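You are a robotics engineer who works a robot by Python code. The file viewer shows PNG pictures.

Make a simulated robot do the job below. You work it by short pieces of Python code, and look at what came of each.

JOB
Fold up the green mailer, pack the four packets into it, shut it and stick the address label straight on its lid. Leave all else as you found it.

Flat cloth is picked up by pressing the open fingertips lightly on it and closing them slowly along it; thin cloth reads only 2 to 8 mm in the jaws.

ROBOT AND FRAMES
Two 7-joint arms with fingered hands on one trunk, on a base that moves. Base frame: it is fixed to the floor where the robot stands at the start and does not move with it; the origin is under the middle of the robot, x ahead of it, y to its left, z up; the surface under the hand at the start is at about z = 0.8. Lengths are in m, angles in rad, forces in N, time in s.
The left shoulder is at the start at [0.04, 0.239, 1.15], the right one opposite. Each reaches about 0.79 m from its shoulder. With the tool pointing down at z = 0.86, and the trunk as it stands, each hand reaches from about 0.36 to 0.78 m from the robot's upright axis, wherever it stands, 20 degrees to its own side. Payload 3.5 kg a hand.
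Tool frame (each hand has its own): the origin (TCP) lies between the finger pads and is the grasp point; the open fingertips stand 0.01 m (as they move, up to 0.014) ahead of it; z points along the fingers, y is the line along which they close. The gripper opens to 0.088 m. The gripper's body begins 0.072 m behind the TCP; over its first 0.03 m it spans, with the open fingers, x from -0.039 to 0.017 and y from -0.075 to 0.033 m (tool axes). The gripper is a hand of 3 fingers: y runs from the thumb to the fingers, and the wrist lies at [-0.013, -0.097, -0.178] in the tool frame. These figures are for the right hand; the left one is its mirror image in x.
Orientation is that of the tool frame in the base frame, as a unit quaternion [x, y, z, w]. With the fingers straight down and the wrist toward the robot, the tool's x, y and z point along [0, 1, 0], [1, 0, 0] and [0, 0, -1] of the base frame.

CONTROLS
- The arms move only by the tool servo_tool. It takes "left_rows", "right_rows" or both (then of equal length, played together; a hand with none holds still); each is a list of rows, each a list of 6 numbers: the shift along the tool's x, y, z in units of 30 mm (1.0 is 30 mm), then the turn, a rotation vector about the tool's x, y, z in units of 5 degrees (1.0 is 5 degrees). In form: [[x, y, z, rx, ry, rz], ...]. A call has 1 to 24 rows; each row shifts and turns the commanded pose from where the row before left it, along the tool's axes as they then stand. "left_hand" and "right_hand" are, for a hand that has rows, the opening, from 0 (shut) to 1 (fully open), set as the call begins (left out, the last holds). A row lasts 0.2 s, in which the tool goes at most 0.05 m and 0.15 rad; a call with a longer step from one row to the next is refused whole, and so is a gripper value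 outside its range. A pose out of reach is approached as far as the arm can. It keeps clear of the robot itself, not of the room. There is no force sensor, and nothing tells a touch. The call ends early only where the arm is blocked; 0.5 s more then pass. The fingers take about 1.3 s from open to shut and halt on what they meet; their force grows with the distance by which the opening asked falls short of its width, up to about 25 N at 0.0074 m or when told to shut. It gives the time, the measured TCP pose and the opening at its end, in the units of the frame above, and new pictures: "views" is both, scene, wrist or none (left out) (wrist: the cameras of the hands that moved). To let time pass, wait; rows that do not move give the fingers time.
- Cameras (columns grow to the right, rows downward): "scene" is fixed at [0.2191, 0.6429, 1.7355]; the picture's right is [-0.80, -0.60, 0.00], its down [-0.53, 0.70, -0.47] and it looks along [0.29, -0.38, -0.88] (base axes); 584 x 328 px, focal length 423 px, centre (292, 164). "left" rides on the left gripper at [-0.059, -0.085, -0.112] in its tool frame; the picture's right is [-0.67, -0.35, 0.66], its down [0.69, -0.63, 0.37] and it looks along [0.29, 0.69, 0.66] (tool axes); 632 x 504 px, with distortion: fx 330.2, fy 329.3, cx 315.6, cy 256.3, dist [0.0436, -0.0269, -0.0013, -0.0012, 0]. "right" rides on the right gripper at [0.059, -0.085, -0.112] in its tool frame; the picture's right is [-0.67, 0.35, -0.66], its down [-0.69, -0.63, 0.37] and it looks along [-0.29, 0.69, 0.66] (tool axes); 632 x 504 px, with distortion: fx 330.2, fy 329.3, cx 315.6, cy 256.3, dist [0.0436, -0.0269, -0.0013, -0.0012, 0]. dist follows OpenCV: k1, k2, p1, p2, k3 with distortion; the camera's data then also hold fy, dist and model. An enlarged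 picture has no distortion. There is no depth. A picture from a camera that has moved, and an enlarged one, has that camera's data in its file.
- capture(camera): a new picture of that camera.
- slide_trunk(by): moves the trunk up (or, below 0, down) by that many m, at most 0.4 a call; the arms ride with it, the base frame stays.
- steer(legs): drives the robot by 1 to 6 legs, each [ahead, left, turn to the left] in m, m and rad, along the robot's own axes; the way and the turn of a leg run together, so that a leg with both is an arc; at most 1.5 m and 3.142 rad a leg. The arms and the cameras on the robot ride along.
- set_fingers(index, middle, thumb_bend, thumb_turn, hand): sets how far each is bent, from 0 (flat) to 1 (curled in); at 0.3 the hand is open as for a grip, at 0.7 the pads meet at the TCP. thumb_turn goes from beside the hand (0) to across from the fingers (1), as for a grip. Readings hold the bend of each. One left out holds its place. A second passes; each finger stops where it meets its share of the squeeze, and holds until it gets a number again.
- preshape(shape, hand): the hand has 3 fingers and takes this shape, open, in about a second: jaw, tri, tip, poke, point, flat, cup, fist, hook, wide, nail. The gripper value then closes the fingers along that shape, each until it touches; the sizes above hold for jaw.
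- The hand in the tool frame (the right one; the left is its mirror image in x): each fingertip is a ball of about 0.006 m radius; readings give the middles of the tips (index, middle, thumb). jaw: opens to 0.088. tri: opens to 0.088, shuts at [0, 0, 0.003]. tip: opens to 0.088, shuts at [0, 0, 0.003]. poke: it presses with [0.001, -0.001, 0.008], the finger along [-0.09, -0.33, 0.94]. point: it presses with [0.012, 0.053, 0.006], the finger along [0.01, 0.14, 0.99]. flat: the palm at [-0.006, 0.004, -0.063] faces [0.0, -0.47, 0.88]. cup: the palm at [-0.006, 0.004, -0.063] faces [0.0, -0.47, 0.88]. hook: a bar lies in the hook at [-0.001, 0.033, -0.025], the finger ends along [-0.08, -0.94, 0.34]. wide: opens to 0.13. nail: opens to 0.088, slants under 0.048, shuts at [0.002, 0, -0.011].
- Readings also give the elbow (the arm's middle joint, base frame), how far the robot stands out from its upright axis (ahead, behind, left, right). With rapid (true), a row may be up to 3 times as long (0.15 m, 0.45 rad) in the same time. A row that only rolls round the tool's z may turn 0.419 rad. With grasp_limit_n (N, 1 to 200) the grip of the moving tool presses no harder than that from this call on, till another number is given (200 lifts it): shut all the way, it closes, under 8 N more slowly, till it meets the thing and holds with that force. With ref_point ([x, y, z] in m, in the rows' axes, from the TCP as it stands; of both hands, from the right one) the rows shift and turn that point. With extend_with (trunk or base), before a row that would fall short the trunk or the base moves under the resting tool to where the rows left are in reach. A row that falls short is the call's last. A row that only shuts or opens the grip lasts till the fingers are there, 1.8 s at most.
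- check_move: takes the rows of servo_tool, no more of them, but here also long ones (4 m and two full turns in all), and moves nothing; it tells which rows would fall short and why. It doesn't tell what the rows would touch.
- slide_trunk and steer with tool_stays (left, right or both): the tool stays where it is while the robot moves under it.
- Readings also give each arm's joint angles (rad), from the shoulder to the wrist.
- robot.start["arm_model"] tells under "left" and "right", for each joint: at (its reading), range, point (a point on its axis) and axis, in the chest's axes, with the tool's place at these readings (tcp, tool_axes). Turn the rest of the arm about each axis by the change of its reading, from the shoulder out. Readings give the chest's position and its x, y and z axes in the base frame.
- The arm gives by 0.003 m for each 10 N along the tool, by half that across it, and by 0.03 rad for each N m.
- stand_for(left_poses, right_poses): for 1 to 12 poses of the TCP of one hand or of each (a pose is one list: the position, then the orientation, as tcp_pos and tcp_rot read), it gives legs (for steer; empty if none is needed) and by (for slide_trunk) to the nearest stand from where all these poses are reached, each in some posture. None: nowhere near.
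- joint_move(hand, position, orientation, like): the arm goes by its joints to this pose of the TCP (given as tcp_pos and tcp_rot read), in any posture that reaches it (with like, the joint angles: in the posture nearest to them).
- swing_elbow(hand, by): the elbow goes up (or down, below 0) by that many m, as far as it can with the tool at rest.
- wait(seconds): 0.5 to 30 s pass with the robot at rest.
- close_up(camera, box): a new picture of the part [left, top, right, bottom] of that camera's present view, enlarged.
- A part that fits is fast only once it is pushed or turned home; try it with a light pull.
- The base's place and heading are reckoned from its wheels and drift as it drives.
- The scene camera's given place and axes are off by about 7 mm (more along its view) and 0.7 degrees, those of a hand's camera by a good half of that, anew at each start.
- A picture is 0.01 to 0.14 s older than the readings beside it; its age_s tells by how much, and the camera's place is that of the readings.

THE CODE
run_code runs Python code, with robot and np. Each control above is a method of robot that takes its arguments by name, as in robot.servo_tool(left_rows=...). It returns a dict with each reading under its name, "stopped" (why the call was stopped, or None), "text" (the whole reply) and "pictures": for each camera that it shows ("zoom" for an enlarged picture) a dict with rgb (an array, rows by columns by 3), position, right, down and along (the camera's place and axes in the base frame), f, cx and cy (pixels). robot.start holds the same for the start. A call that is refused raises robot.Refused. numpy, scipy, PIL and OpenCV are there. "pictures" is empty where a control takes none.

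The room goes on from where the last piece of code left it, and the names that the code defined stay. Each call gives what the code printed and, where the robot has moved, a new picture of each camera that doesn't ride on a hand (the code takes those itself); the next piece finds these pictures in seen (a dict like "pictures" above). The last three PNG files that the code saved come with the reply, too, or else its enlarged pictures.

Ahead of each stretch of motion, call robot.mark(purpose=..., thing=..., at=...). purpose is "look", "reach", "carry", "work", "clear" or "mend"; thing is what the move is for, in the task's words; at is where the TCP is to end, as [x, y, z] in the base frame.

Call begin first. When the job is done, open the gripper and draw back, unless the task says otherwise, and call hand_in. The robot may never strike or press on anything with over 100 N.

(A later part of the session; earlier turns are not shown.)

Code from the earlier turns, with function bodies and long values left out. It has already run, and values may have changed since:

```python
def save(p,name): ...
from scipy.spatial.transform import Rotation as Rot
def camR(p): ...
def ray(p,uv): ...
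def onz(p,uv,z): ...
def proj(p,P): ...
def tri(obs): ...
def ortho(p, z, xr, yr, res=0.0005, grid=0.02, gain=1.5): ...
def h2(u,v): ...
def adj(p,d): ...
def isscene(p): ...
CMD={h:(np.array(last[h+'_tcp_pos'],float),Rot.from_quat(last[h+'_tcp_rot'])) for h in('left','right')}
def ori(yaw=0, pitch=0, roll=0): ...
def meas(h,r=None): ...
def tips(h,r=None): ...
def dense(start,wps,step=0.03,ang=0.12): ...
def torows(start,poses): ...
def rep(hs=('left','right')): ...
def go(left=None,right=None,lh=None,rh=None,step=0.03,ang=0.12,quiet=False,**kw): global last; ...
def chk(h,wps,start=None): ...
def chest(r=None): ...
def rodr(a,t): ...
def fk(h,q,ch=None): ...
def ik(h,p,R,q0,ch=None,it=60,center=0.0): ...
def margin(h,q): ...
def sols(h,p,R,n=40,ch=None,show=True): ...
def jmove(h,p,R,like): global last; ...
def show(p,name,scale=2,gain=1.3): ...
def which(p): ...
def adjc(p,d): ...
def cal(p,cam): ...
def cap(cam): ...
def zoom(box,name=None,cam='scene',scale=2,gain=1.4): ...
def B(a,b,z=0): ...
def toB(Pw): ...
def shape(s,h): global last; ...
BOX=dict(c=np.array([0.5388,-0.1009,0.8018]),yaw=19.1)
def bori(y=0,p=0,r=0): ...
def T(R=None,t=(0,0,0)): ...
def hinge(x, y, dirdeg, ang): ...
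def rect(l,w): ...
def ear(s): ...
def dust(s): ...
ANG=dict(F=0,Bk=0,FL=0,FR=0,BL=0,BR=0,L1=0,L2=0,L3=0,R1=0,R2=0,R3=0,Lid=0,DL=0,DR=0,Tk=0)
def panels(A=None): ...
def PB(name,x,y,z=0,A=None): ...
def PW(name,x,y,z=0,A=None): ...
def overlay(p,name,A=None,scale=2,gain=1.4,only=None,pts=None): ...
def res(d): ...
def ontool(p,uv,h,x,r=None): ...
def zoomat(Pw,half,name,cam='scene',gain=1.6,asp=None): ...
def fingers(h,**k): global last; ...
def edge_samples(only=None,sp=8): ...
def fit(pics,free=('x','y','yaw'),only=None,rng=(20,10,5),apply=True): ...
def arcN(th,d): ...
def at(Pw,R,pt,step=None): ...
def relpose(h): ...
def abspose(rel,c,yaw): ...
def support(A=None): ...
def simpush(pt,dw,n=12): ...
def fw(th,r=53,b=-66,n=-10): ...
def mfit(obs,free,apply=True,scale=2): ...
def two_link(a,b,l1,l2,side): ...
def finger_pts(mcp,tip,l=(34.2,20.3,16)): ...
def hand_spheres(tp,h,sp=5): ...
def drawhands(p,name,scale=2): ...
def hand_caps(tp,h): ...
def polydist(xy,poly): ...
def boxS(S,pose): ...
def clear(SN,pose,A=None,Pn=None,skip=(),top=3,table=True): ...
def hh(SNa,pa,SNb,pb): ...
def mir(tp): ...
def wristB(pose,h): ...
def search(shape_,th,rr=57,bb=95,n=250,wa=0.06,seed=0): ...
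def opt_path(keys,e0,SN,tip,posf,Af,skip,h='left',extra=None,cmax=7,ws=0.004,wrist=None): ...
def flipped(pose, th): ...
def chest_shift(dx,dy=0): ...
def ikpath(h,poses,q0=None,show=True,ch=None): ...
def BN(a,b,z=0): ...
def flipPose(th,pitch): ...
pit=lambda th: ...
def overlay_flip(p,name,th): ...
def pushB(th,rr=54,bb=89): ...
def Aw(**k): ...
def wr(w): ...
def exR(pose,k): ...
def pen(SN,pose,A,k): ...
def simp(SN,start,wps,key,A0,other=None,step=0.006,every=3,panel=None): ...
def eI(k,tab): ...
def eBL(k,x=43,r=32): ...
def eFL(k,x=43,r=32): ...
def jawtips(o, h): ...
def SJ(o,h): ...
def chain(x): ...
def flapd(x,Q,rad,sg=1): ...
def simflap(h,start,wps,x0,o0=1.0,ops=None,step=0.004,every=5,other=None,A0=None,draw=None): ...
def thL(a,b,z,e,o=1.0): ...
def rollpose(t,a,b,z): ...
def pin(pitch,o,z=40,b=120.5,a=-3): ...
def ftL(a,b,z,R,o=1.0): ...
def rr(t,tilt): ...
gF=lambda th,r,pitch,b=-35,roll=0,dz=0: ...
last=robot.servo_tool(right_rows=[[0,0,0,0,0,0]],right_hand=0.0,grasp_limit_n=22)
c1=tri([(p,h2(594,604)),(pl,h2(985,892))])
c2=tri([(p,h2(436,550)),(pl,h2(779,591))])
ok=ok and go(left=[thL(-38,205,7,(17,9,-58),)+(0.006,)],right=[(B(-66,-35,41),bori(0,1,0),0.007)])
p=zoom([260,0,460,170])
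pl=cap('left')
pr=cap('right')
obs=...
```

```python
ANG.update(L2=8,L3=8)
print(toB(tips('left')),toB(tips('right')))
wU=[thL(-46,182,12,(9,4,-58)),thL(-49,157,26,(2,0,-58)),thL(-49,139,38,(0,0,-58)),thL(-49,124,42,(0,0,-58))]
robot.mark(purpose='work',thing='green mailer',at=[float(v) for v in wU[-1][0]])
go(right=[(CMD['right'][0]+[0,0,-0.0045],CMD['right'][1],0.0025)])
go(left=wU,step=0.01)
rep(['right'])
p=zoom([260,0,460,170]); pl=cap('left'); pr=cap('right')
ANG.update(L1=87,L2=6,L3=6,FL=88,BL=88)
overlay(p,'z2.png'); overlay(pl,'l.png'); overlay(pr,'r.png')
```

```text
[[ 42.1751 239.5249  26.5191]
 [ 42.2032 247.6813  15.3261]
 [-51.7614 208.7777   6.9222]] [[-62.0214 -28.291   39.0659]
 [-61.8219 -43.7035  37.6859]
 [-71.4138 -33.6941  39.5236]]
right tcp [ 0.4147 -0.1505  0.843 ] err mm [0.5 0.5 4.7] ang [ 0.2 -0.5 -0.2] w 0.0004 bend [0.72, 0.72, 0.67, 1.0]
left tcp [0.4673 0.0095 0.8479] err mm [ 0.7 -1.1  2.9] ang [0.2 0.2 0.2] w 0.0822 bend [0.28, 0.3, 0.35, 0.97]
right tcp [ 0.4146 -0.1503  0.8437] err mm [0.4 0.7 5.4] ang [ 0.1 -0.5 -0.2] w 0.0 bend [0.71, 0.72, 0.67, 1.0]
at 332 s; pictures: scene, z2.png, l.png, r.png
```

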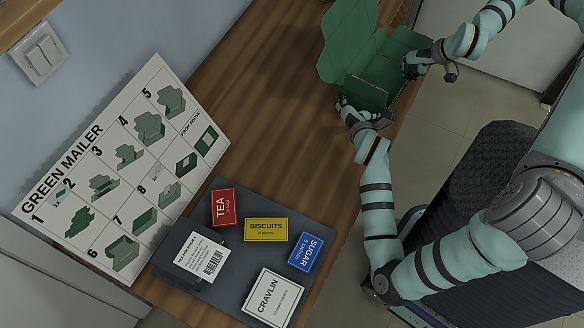

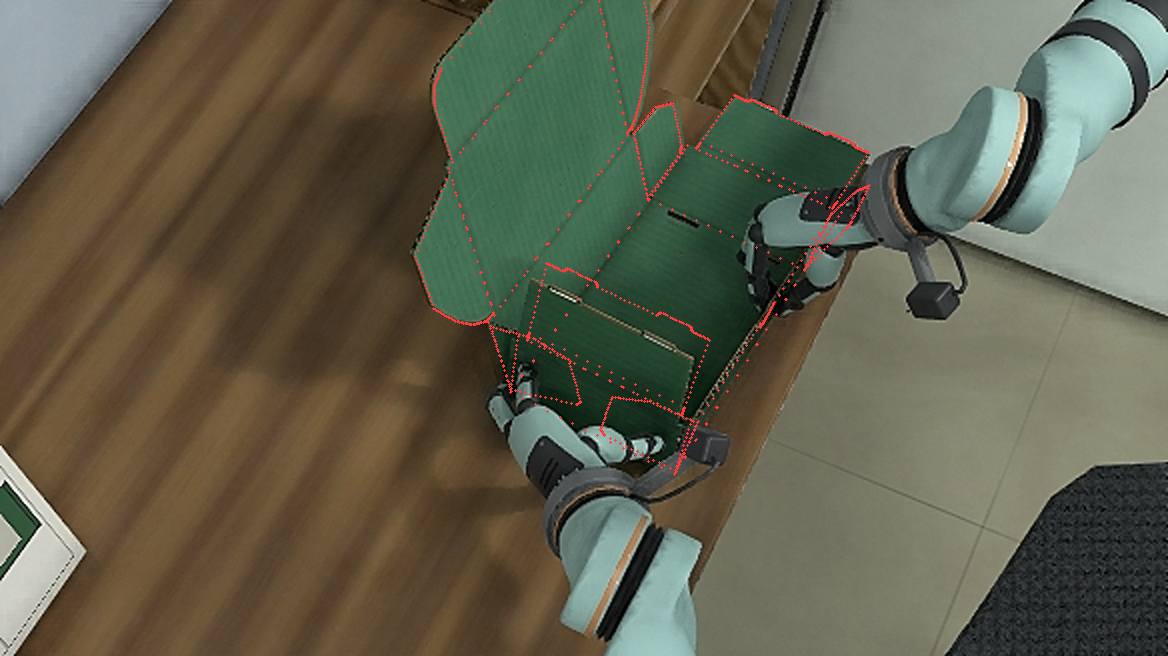

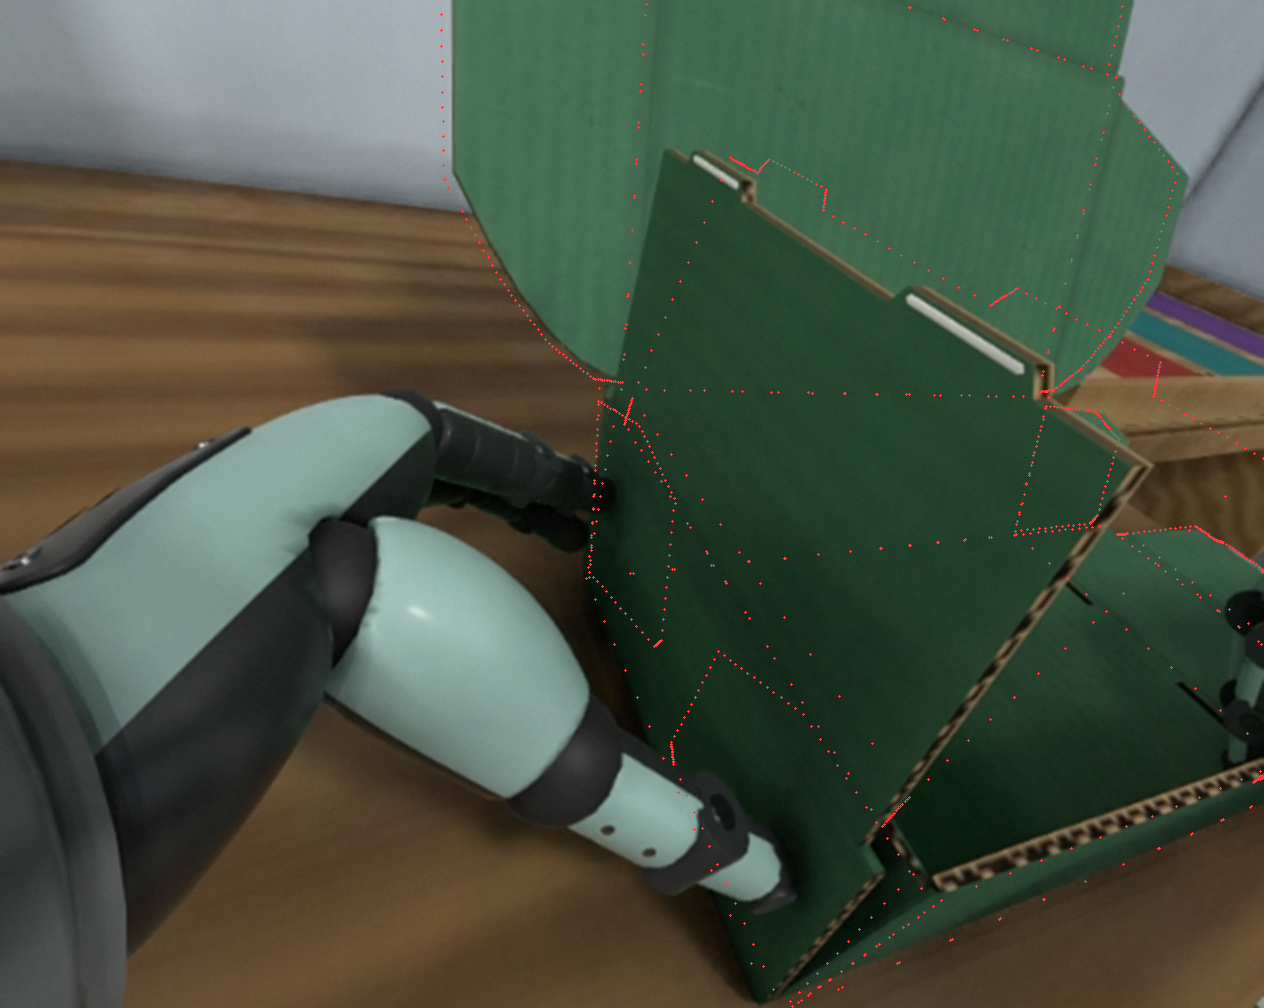

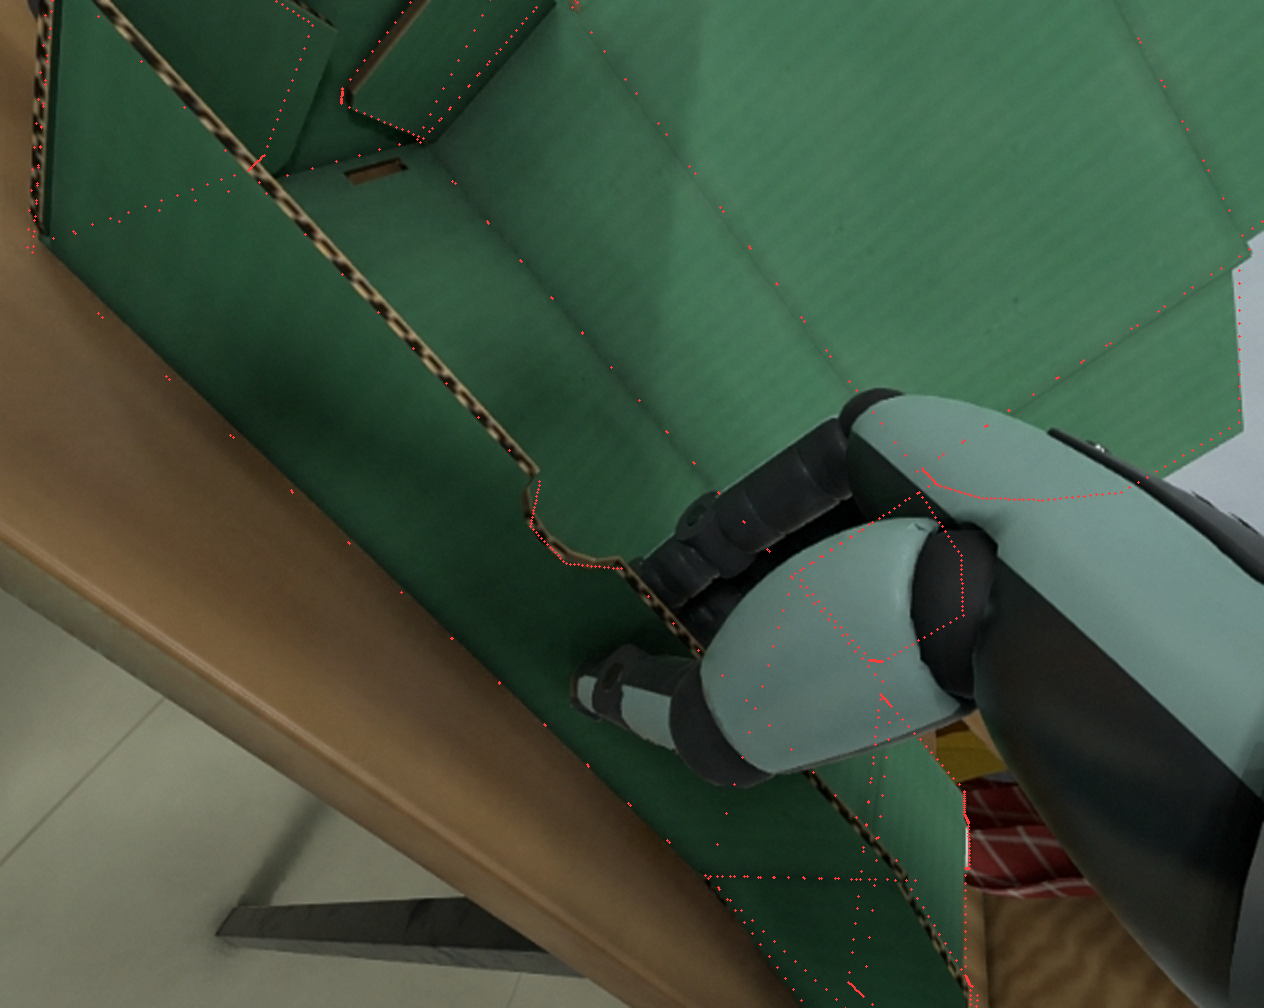

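```python
obs=[(p,'base',(47.1,-104.5),(668,213)),(p,'base',(20.5,-104.5),(699,225)),(p,'R3',(60.8,58.2),(735,96)),(p,'L3',(60.8,-58.2),(533,278)),(p,'L3',(60.8,58.2),(694,358)),
 (pl,'L1',(67.4,65.5,-2.5),(877,877)),(pl,'L3',(60.8,58.2,-2.5),(1141,465)),(pl,'L3',(60.8,-58.2,-2.5),(667,151)),(pl,'F',(63.7,-108.3,-2.5),(940,890)),
 (pr,'base',(47.1,104.5),(403,164)),(pr,'base',(20.5,104.5),(348,180)),(pl,'DL',(55,-53.6),(456,172)),(pr,'FL',(59.7,6.1),(334,29)),(pr,'BL',(59.7,-6.1),(352,95))]
mfit(obs,['x','y','yaw','L1','L3','Bk','BL','FL','F'])
RL=18
def pin(pitch,o,z=40,b=120.5,a=-3,roll=RL): return thL(a,b,z,(-90,pitch,roll),o)
Ra=bori(0,0,-58); Rb=bori(-90,50,RL); rv=(Ra.inv()*Rb).as_rotvec(); print(np.degrees(rv))
ri=lambda f:Ra*Rot.from_rotvec(rv*f)
wR=[ftL(40,123,72,ri(0.25),0.92),ftL(26,118,96,ri(0.5),0.84),ftL(12,106,110,ri(0.78),0.76),ftL(2,90,110,ri(1),0.76)]
S2=[(50,0.76,43,124),(37,0.68,42,121),(23,0.57,40,121),(12,0.44,36,121),(5,0.3,32,121),(1,0.2,30,121)]
wC=[pin(a,o,z,b) for a,o,z,b in S2]
x=simflap('left',CMD['left'],wR+wC,[ANG['L1'],4,4],ops=[0.92,0.84,0.76,0.76]+[s[1] for s in S2],other=(SJ(0.03,'right'),meas('right')),draw='sim.png')
ikpath('left',wR+wC)
chk('left',dense(CMD['left'],wR+wC,0.04,0.14));
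```

```text
{'x': 1.0, 'y': -1.2, 'yaw': -0.5, 'L1': 83.9, 'L3': -3.4, 'Bk': 68.5, 'BL': 88.5, 'FL': 87.9, 'F': 87.1} res mm 29.0
[-7.8994 20.3886 90.2908]
0 o 0.92 [88.  7.  3.] phi 10 min -0.1 [('idx3', 2), ('idx3', 3)] [(8.2, 'idx3', 'BL'), (21.6, 'th2', 'FL')] (148.5, 'idx3', 'idx1')
1 o 0.84 [80. 23. 16.] phi 39 min -0.0 [('idx3', 3)] [(22.5, 'mid3', 'BL'), (31.1, 'th2', 'FL')] (139.7, 'idx3', 'idx1')
2 o 0.76 [75. 29. 25.] phi 55 min -0.0 [('idx3', 3)] [(29.7, 'th2', 'FL'), (39.4, 'mid3', 'BL')] (124.5, 'idx3', 'palm')
3 o 0.76 [74. 37. 32.] phi 69 min -0.0 [('idx3', 3)] [(21.9, 'th2', 'FL'), (27.1, 'th2', 'BL')] (106.8, 'idx3', 'palm')
4 o 0.76 [83. 39. 33.] phi 72 min -0.1 [('idx3', 3), ('th2', 1)] [(4.5, 'th2', 'FL'), (15.6, 'th2', 'BL')] (89.6, 'idx3', 'idx1')
5 o 0.68 [87. 50. 39.] phi 89 min -0.1 [('idx3', 3), ('th2', 1)] [(1.9, 'th2', 'FL'), (13.9, 'th2', 'BL')] (78.8, 'idx3', 'idx1')
6 o 0.57 [87. 62. 53.] phi 115 min -0.1 [('idx3', 3), ('th2', 1)] [(1.8, 'th2', 'FL'), (13.3, 'th2', 'BL')] (75.4, 'idx2', 'idx1')
7 o 0.44 [86. 72. 67.] phi 139 min -0.1 [('idx3', 3), ('th2', 1)] [(1.7, 'th2', 'FL'), (11.9, 'th2', 'BL')] (77.7, 'idx1', 'idx1')
8 o 0.30 [86. 81. 78.] phi 160 min -0.2 [('idx3', 3), ('th1', 1), ('th2', 1)] [(1.6, 'th2', 'FL'), (10.7, 'th2', 'BL')] (80.5, 'idx1', 'idx1')
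9 o 0.20 [85. 87. 86.] phi 173 min -0.2 [('idx3', 3), ('th2', 1)] [(1.6, 'th2', 'FL'), (10.3, 'th2', 'BL')] (85.1, 'idx1', 'idx1')
  q [ 0.45  0.67 -0.73  1.96  0.55 -0.47  1.26] e 0.000 m 0.55 elb [0.17 0.4  0.92]
  q [ 0.54  0.79 -0.84  1.94  0.43 -0.17  0.99] e 0.000 m 0.57 elb [0.19 0.42 0.95]
  q [ 0.7   0.87 -1.    1.87  0.24  0.12  0.74] e 0.000 m 0.64 elb [0.23 0.43 0.98]
  q [ 0.81  0.86 -1.1   1.78  0.05  0.31  0.56] e 0.000 m 0.73 elb [0.25 0.42 0.99]
  q [ 0.81  0.81 -1.1   1.76  0.05  0.28  0.56] e 0.000 m 0.75 elb [0.25 0.41 0.98]
  q [ 1.04  0.86 -1.31  1.83  0.11  0.03  0.72] e 0.000 m 0.68 elb [0.29 0.4  1.03]
  q [ 1.35  0.85 -1.61  1.87  0.25 -0.18  0.85] e 0.000 m 0.64 elb [0.33 0.38 1.1 ]
  q [ 1.59  0.78 -1.83  1.86  0.43 -0.28  0.89] e 0.000 m 0.65 elb [0.36 0.34 1.15]
  q [ 1.72  0.71 -1.95  1.85  0.57 -0.32  0.87] e 0.000 m 0.61 elb [0.36 0.31 1.18]
  q [ 1.78  0.67 -2.01  1.84  0.67 -0.33  0.84] e 0.000 m 0.55 elb [0.37 0.3  1.2 ]
every row is in reach
left fingertips at the last pose, as now bent (base frame): [[0.463, -0.061, 0.833], [0.478, -0.059, 0.837], [0.462, 0.04, 0.835]]
at 332 s; pictures: scene, sim.png
```

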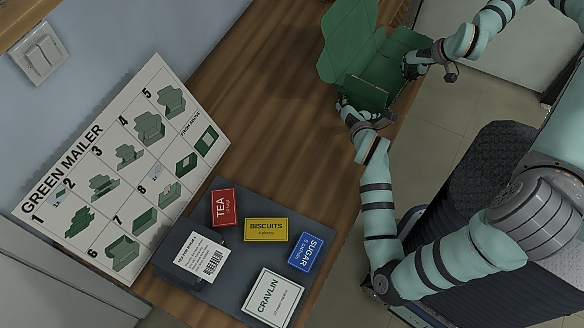

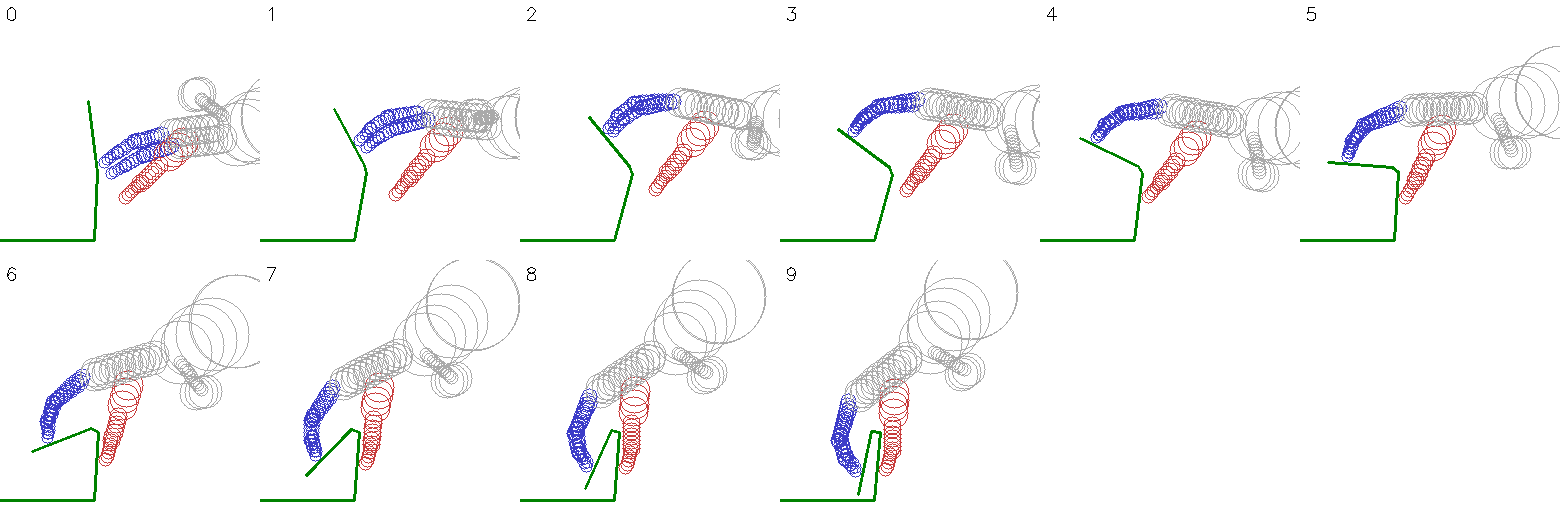

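```python
robot.mark(purpose='work',thing='green mailer',at=[float(v) for v in wC[-1][0]])
ok=go(left=wR+wC[:1],lh=0.76,step=0.015,ang=0.1)
ok=ok and go(left=[pin(37,0.68,42,120.5)],lh=0.68,step=0.01,ang=0.07)
print(last['left_joint angles']); rep(['right']); print(toB(tips('left')))
p=zoom([260,0,460,170]); pl=cap('left'); pr=cap('right')
ANG.update(L1=88,L2=45,L3=45)
overlay(p,'z2.png'); overlay(pl,'l.png'); overlay(pr,'r.png')
```

```text
left tcp [ 0.4641 -0.0144  0.8794] err mm [-0.8 -0.   2. ] ang [-0.  -0.2  0.3] w 0.0654 bend [0.39, 0.4, 0.42, 0.98]
left tcp [ 0.4648 -0.0221  0.8719] err mm [-0.5 -0.6  3. ] ang [-0.3  0.3  0.1] w 0.0585 bend [0.43, 0.43, 0.43, 0.99]
[1.038, 0.862, -1.309, 1.848, 0.087, 0.012, 0.757]
right tcp [ 0.4146 -0.1504  0.8432] err mm [0.4 0.6 4.9] ang [ 0.2 -0.4 -0.2] w 0.0002 bend [0.72, 0.72, 0.67, 1.0]
[[ -8.7815  64.1605  87.9595]
 [  4.4741  64.4192  90.9979]
 [ -4.5612 121.7591  46.37  ]]
at 338 s; pictures: scene, z2.png, l.png, r.png
```

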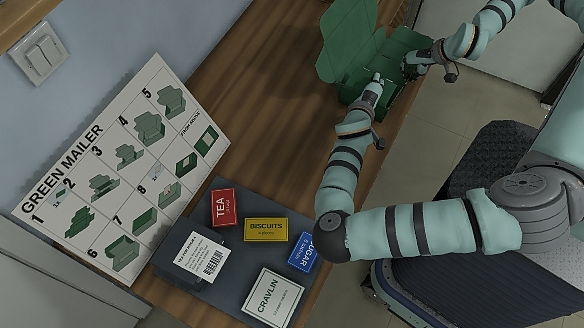

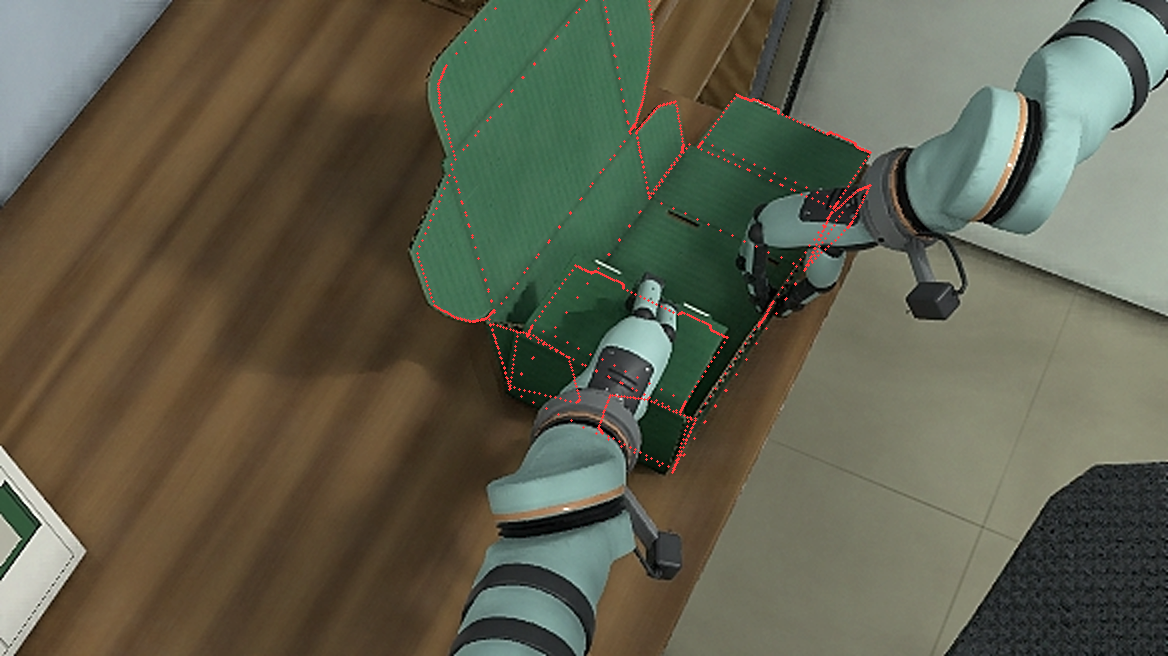

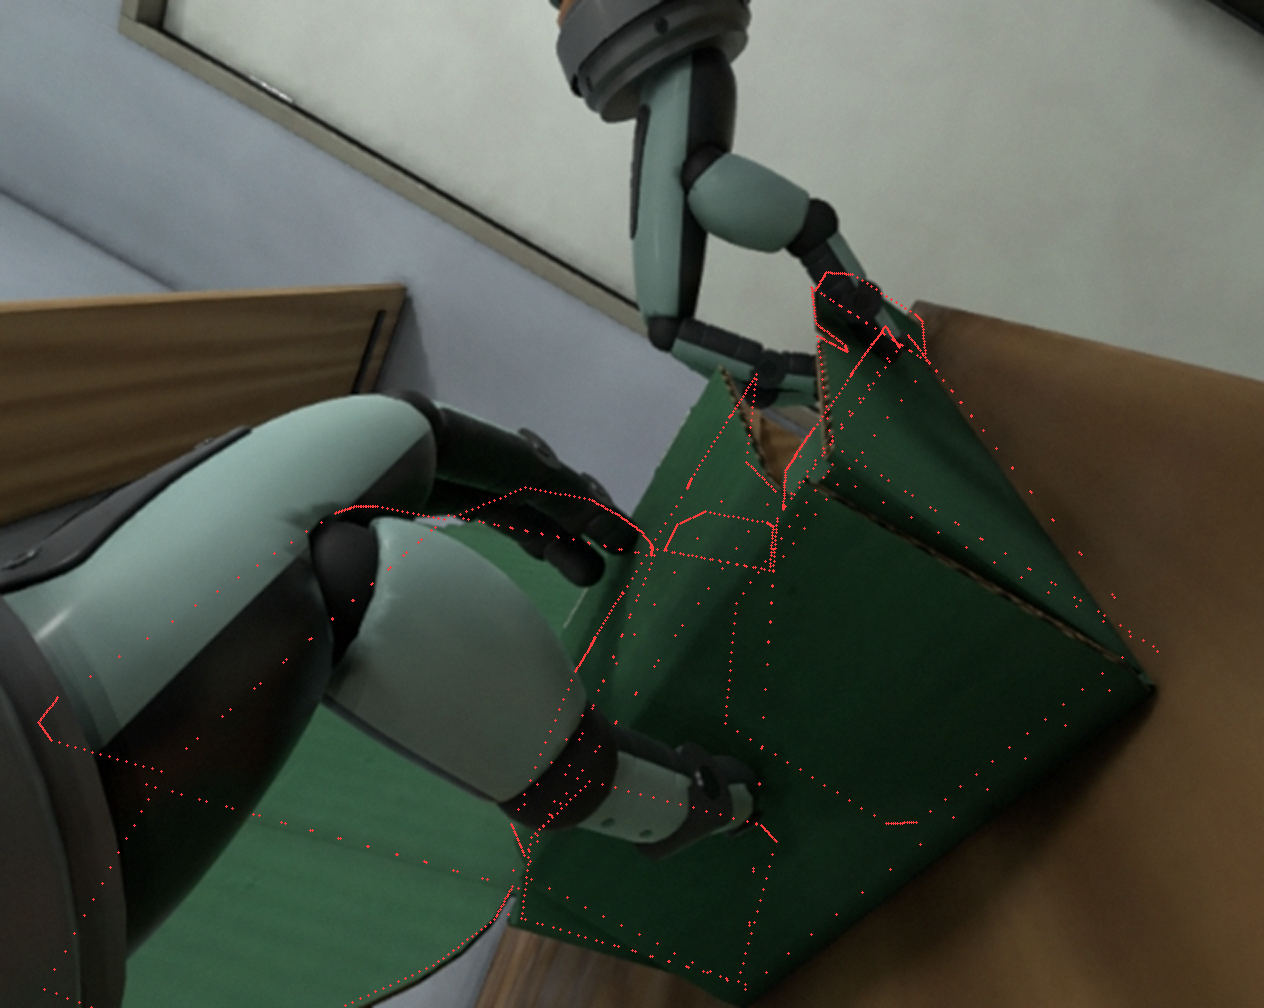

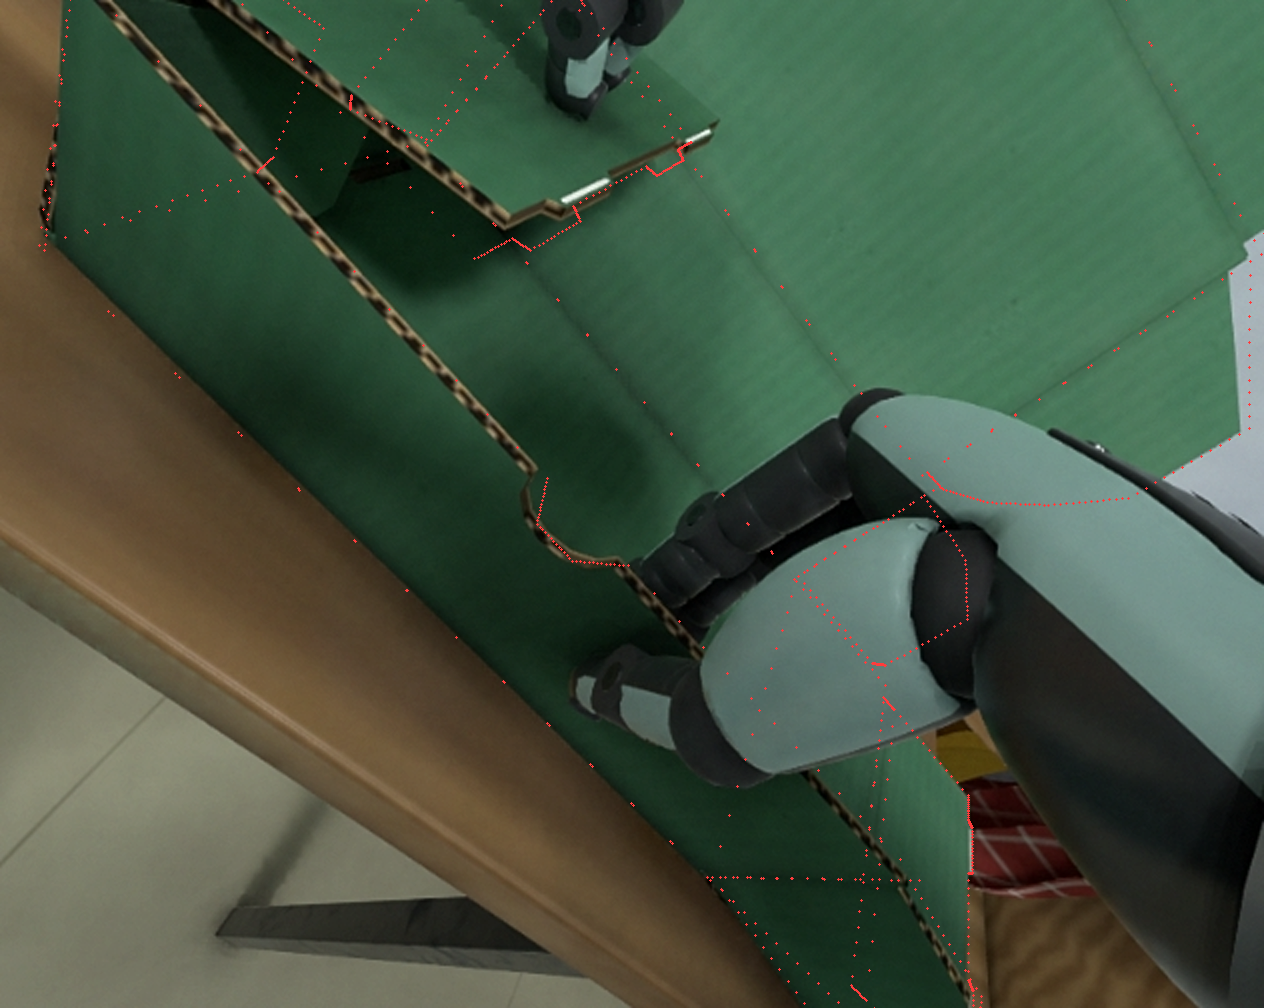

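```python
z=zoom([60,0,260,160],'zr.png',cam='right',gain=3.0)
z2=zoom([300,70,390,140],'zs.png',gain=2.2)
obs=[(pr,'L3',(60.8,58.2,-2.5),(508,221)),(pr,'L3',(60.8,-58.2,-2.5),(716,123)),(pl,'L1',(67.4,65.5,-2.5),(812,484)),(pl,'L3',(60.8,58.2,-2.5),(721,368)),(pl,'L1',(0,65.5,-2.5),(1152,690)),(pl,'L1',(67.4,-65.5,-2.5),(511,921)),(pr,'FL',(59.7,6.1),(337,208)),(p,'L3',(60.8,58.2,-2.5),(727,327)),(p,'base',(47.1,-104.5),(668,213)),(p,'base',(20.5,-104.5),(699,225)),(p,'R3',(60.8,58.2),(735,96))]
mfit(obs,['x','y','yaw','L1','L2','L3','FL'],apply=False)
```

```text
{'x': 2.0, 'y': 1.7, 'yaw': -0.7, 'L1': 88.9, 'L2': 77.3, 'L3': 2.5, 'FL': 106.6} res mm 6.1
at 338 s; pictures: zr.png, zs.png
```

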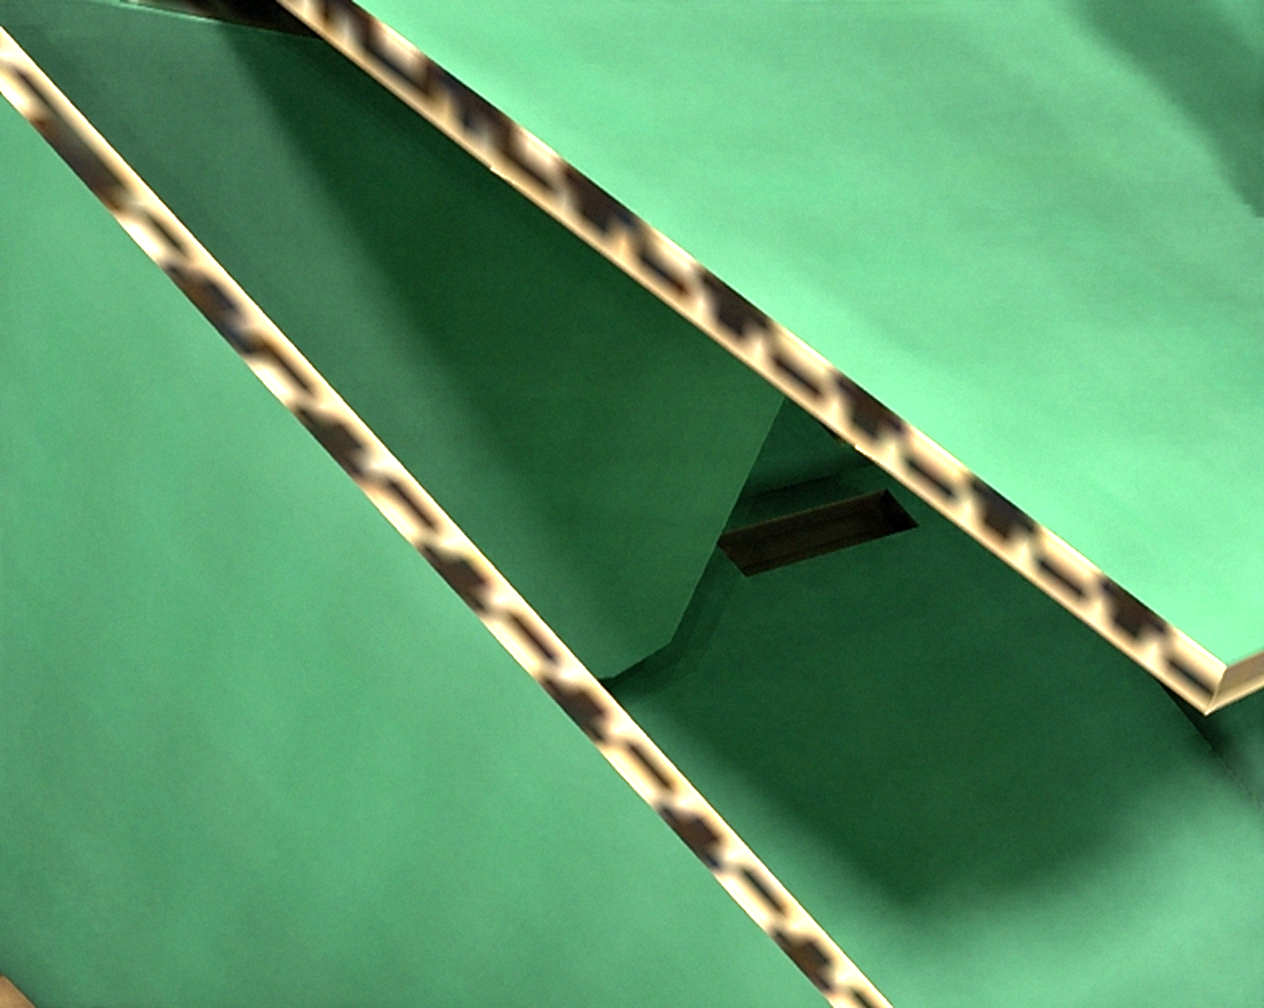

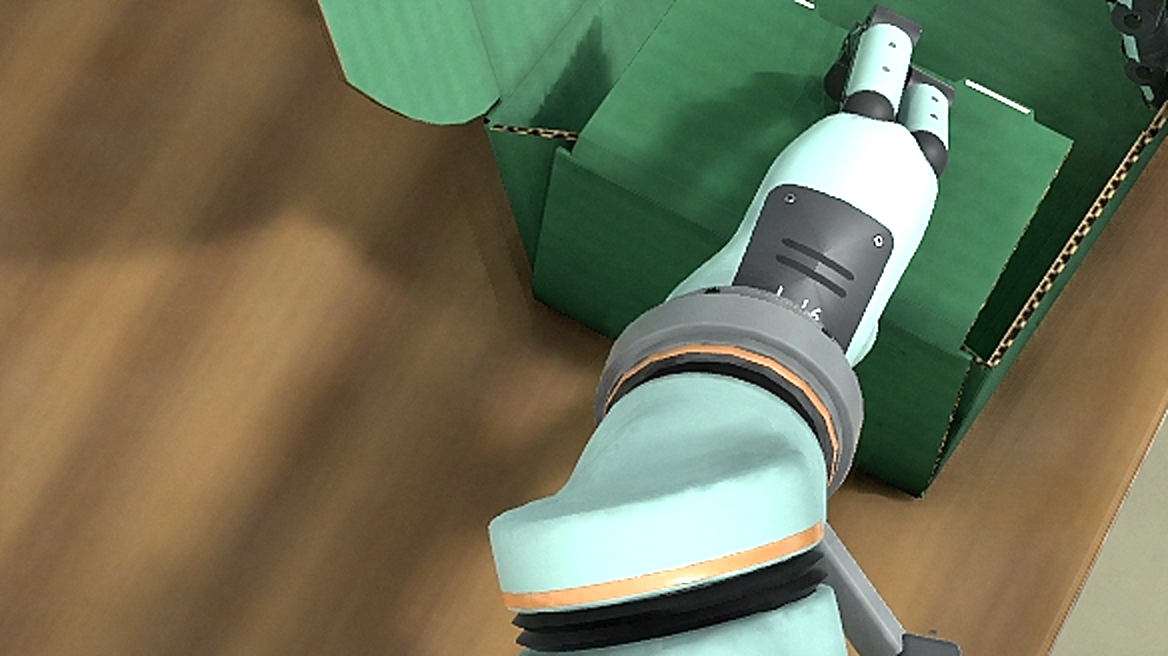

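```python
ok=go(left=[pin(23,0.57,38,121)],lh=0.57,step=0.01,ang=0.08,quiet=True)
ok=ok and go(left=[pin(12,0.44,34,121.5)],lh=0.44,step=0.01,ang=0.07)
print(last['left_joint angles']); rep(['right']); print(toB(tips('left')))
p=zoom([290,30,430,140]); pl=cap('left'); pr=cap('right')
ANG.update(L1=88,L2=72,L3=66,FL=100,BL=98)
overlay(p,'z2.png',gain=1.8); show(pl,'l.png',gain=1.8); overlay(pr,'r.png',gain=1.8)
```

```text
left tcp [ 0.4626 -0.017   0.8644] err mm [-2.4  1.4 18.5] ang [-2.5 -0.6 -0.3] w 0.0424 bend [0.46, 0.48, 0.56, 1.0]
[1.6, 0.81, -1.824, 1.888, 0.314, -0.251, 0.991]
right tcp [ 0.4123 -0.1518  0.843 ] err mm [-1.9 -0.8  4.7] ang [ 0.2 -0.5 -0.2] w 0.0 bend [0.71, 0.71, 0.67, 1.0]
[[ -8.2315  65.9292  68.4389]
 [  2.765   69.7456  70.6664]
 [ -6.4169 118.1046  56.1454]]
at 340 s; pictures: scene, z2.png, l.png, r.png
```

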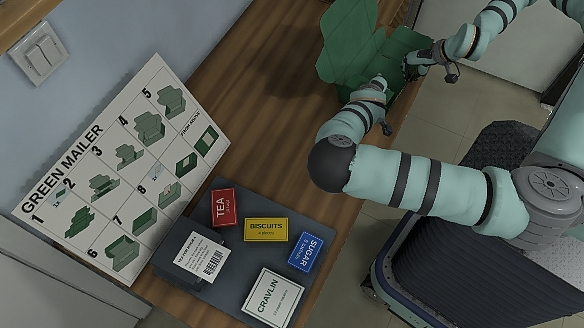

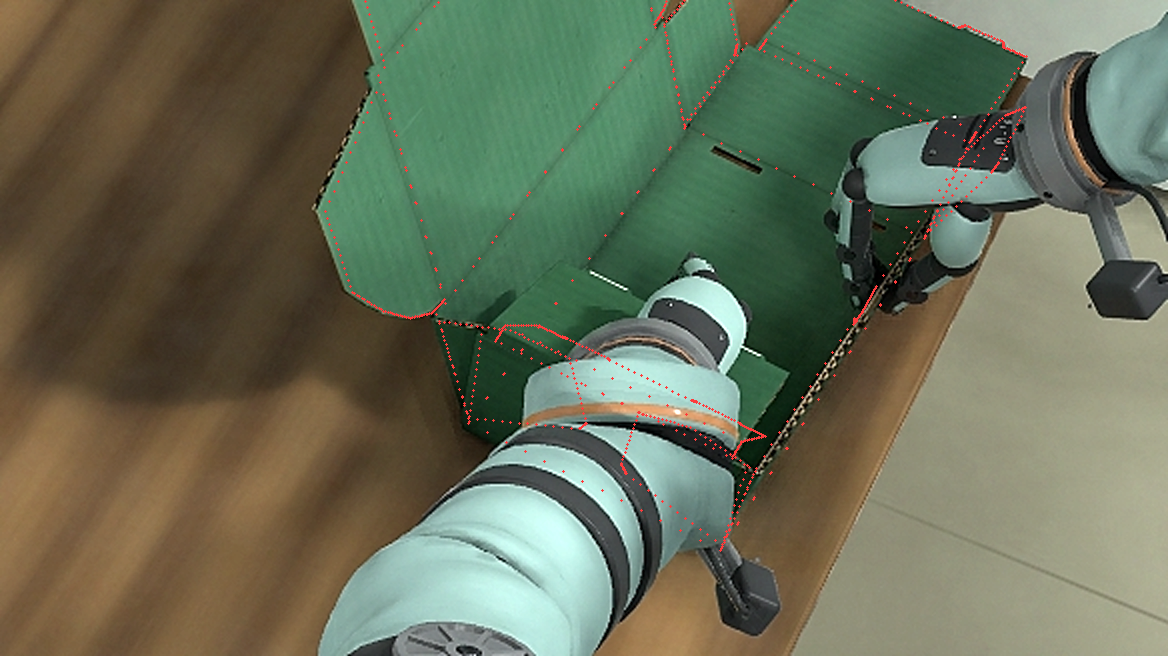

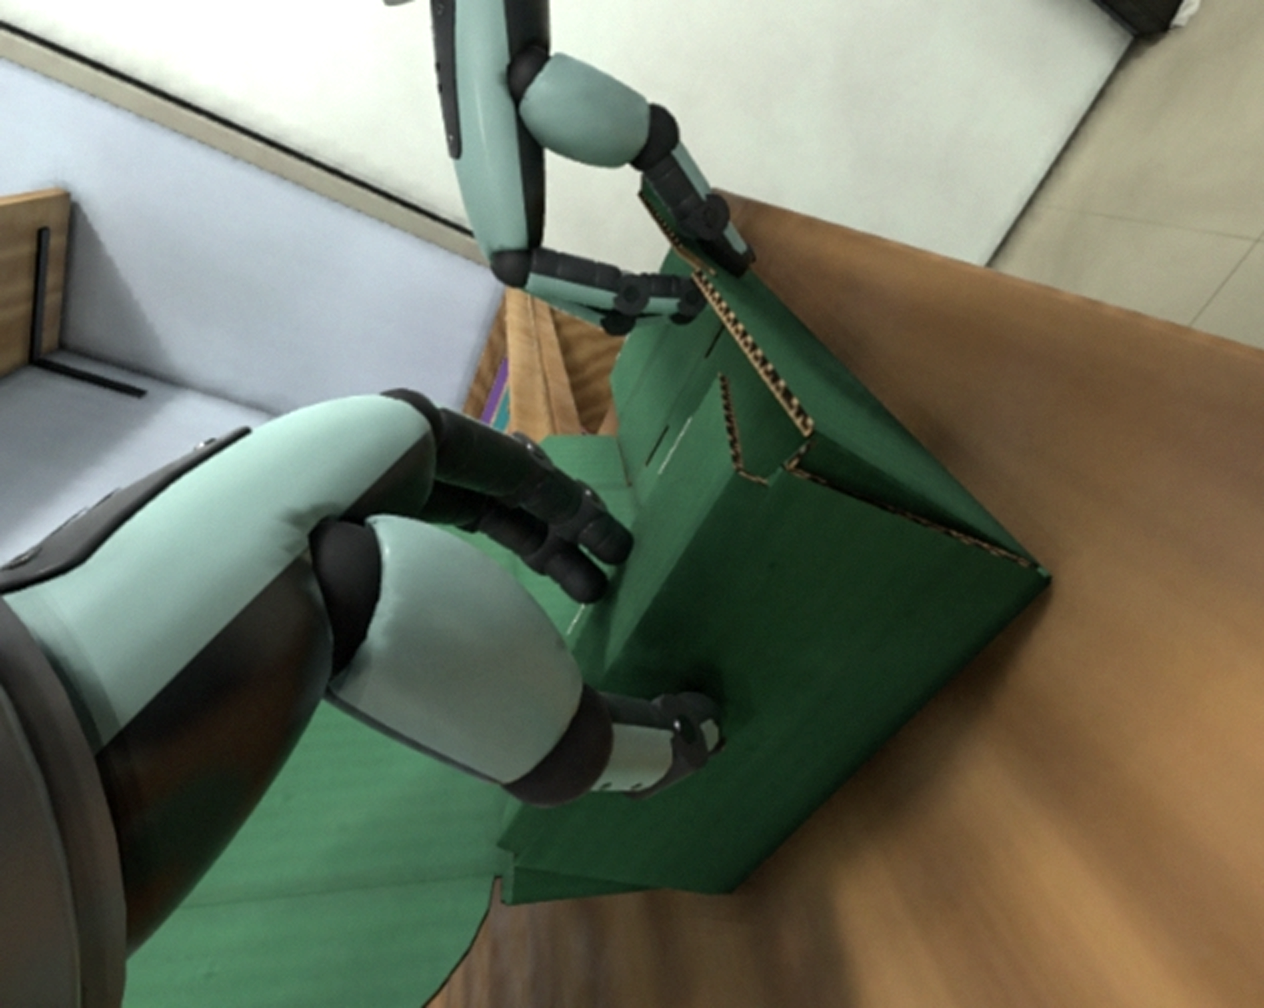

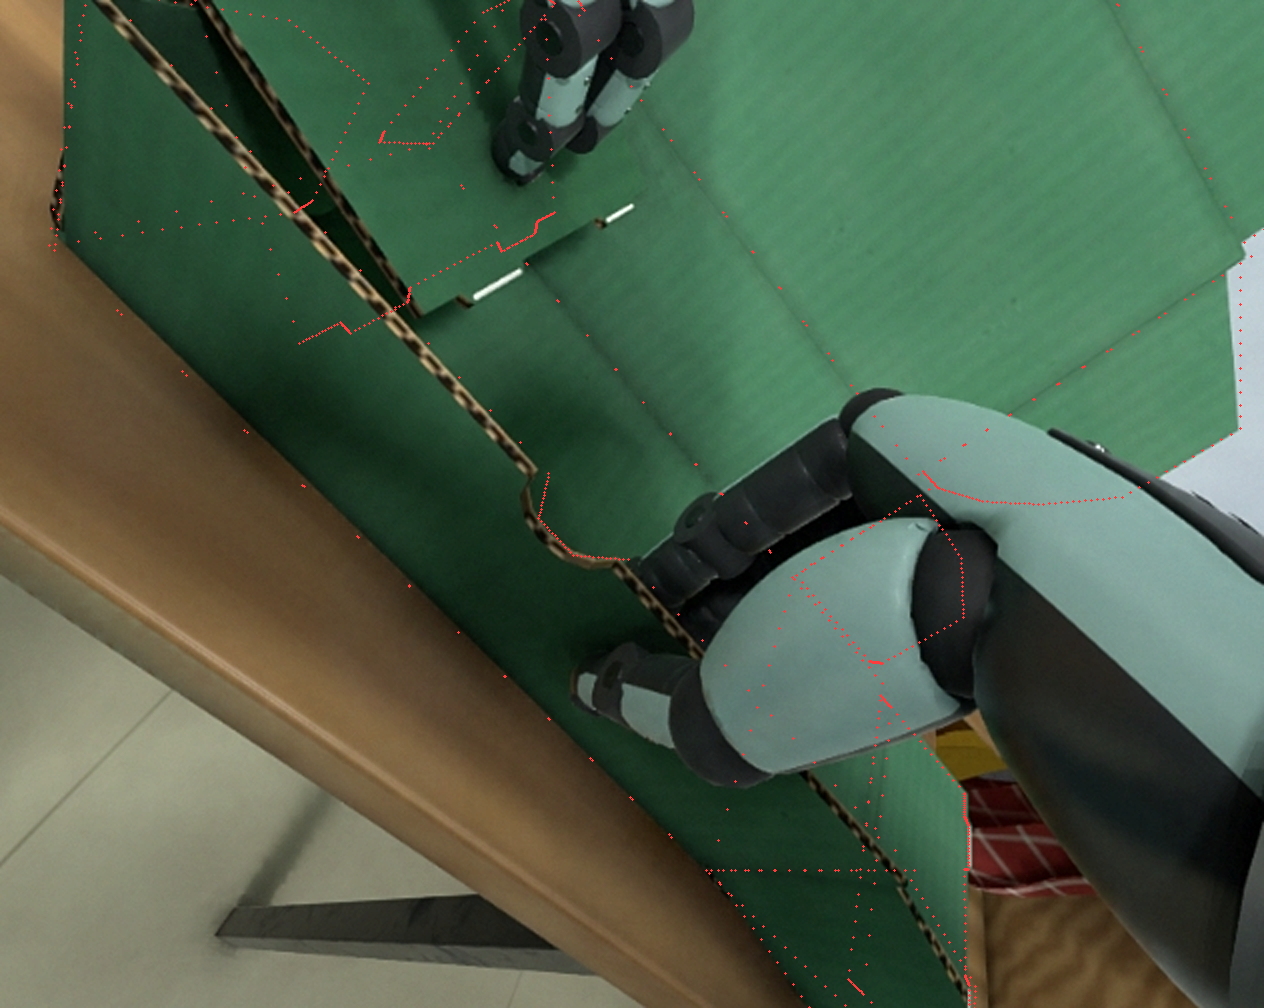

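```python
z=zoom([320,150,440,246],'zl.png',cam='left',gain=2.2)
z2=zoom([322,70,372,110],'zs.png',gain=2.2)
z3=zoom([210,380,330,476],'zl3.png',cam='left',gain=2.4)
```

```text
at 340 s; pictures: zl.png, zs.png, zl3.png
```

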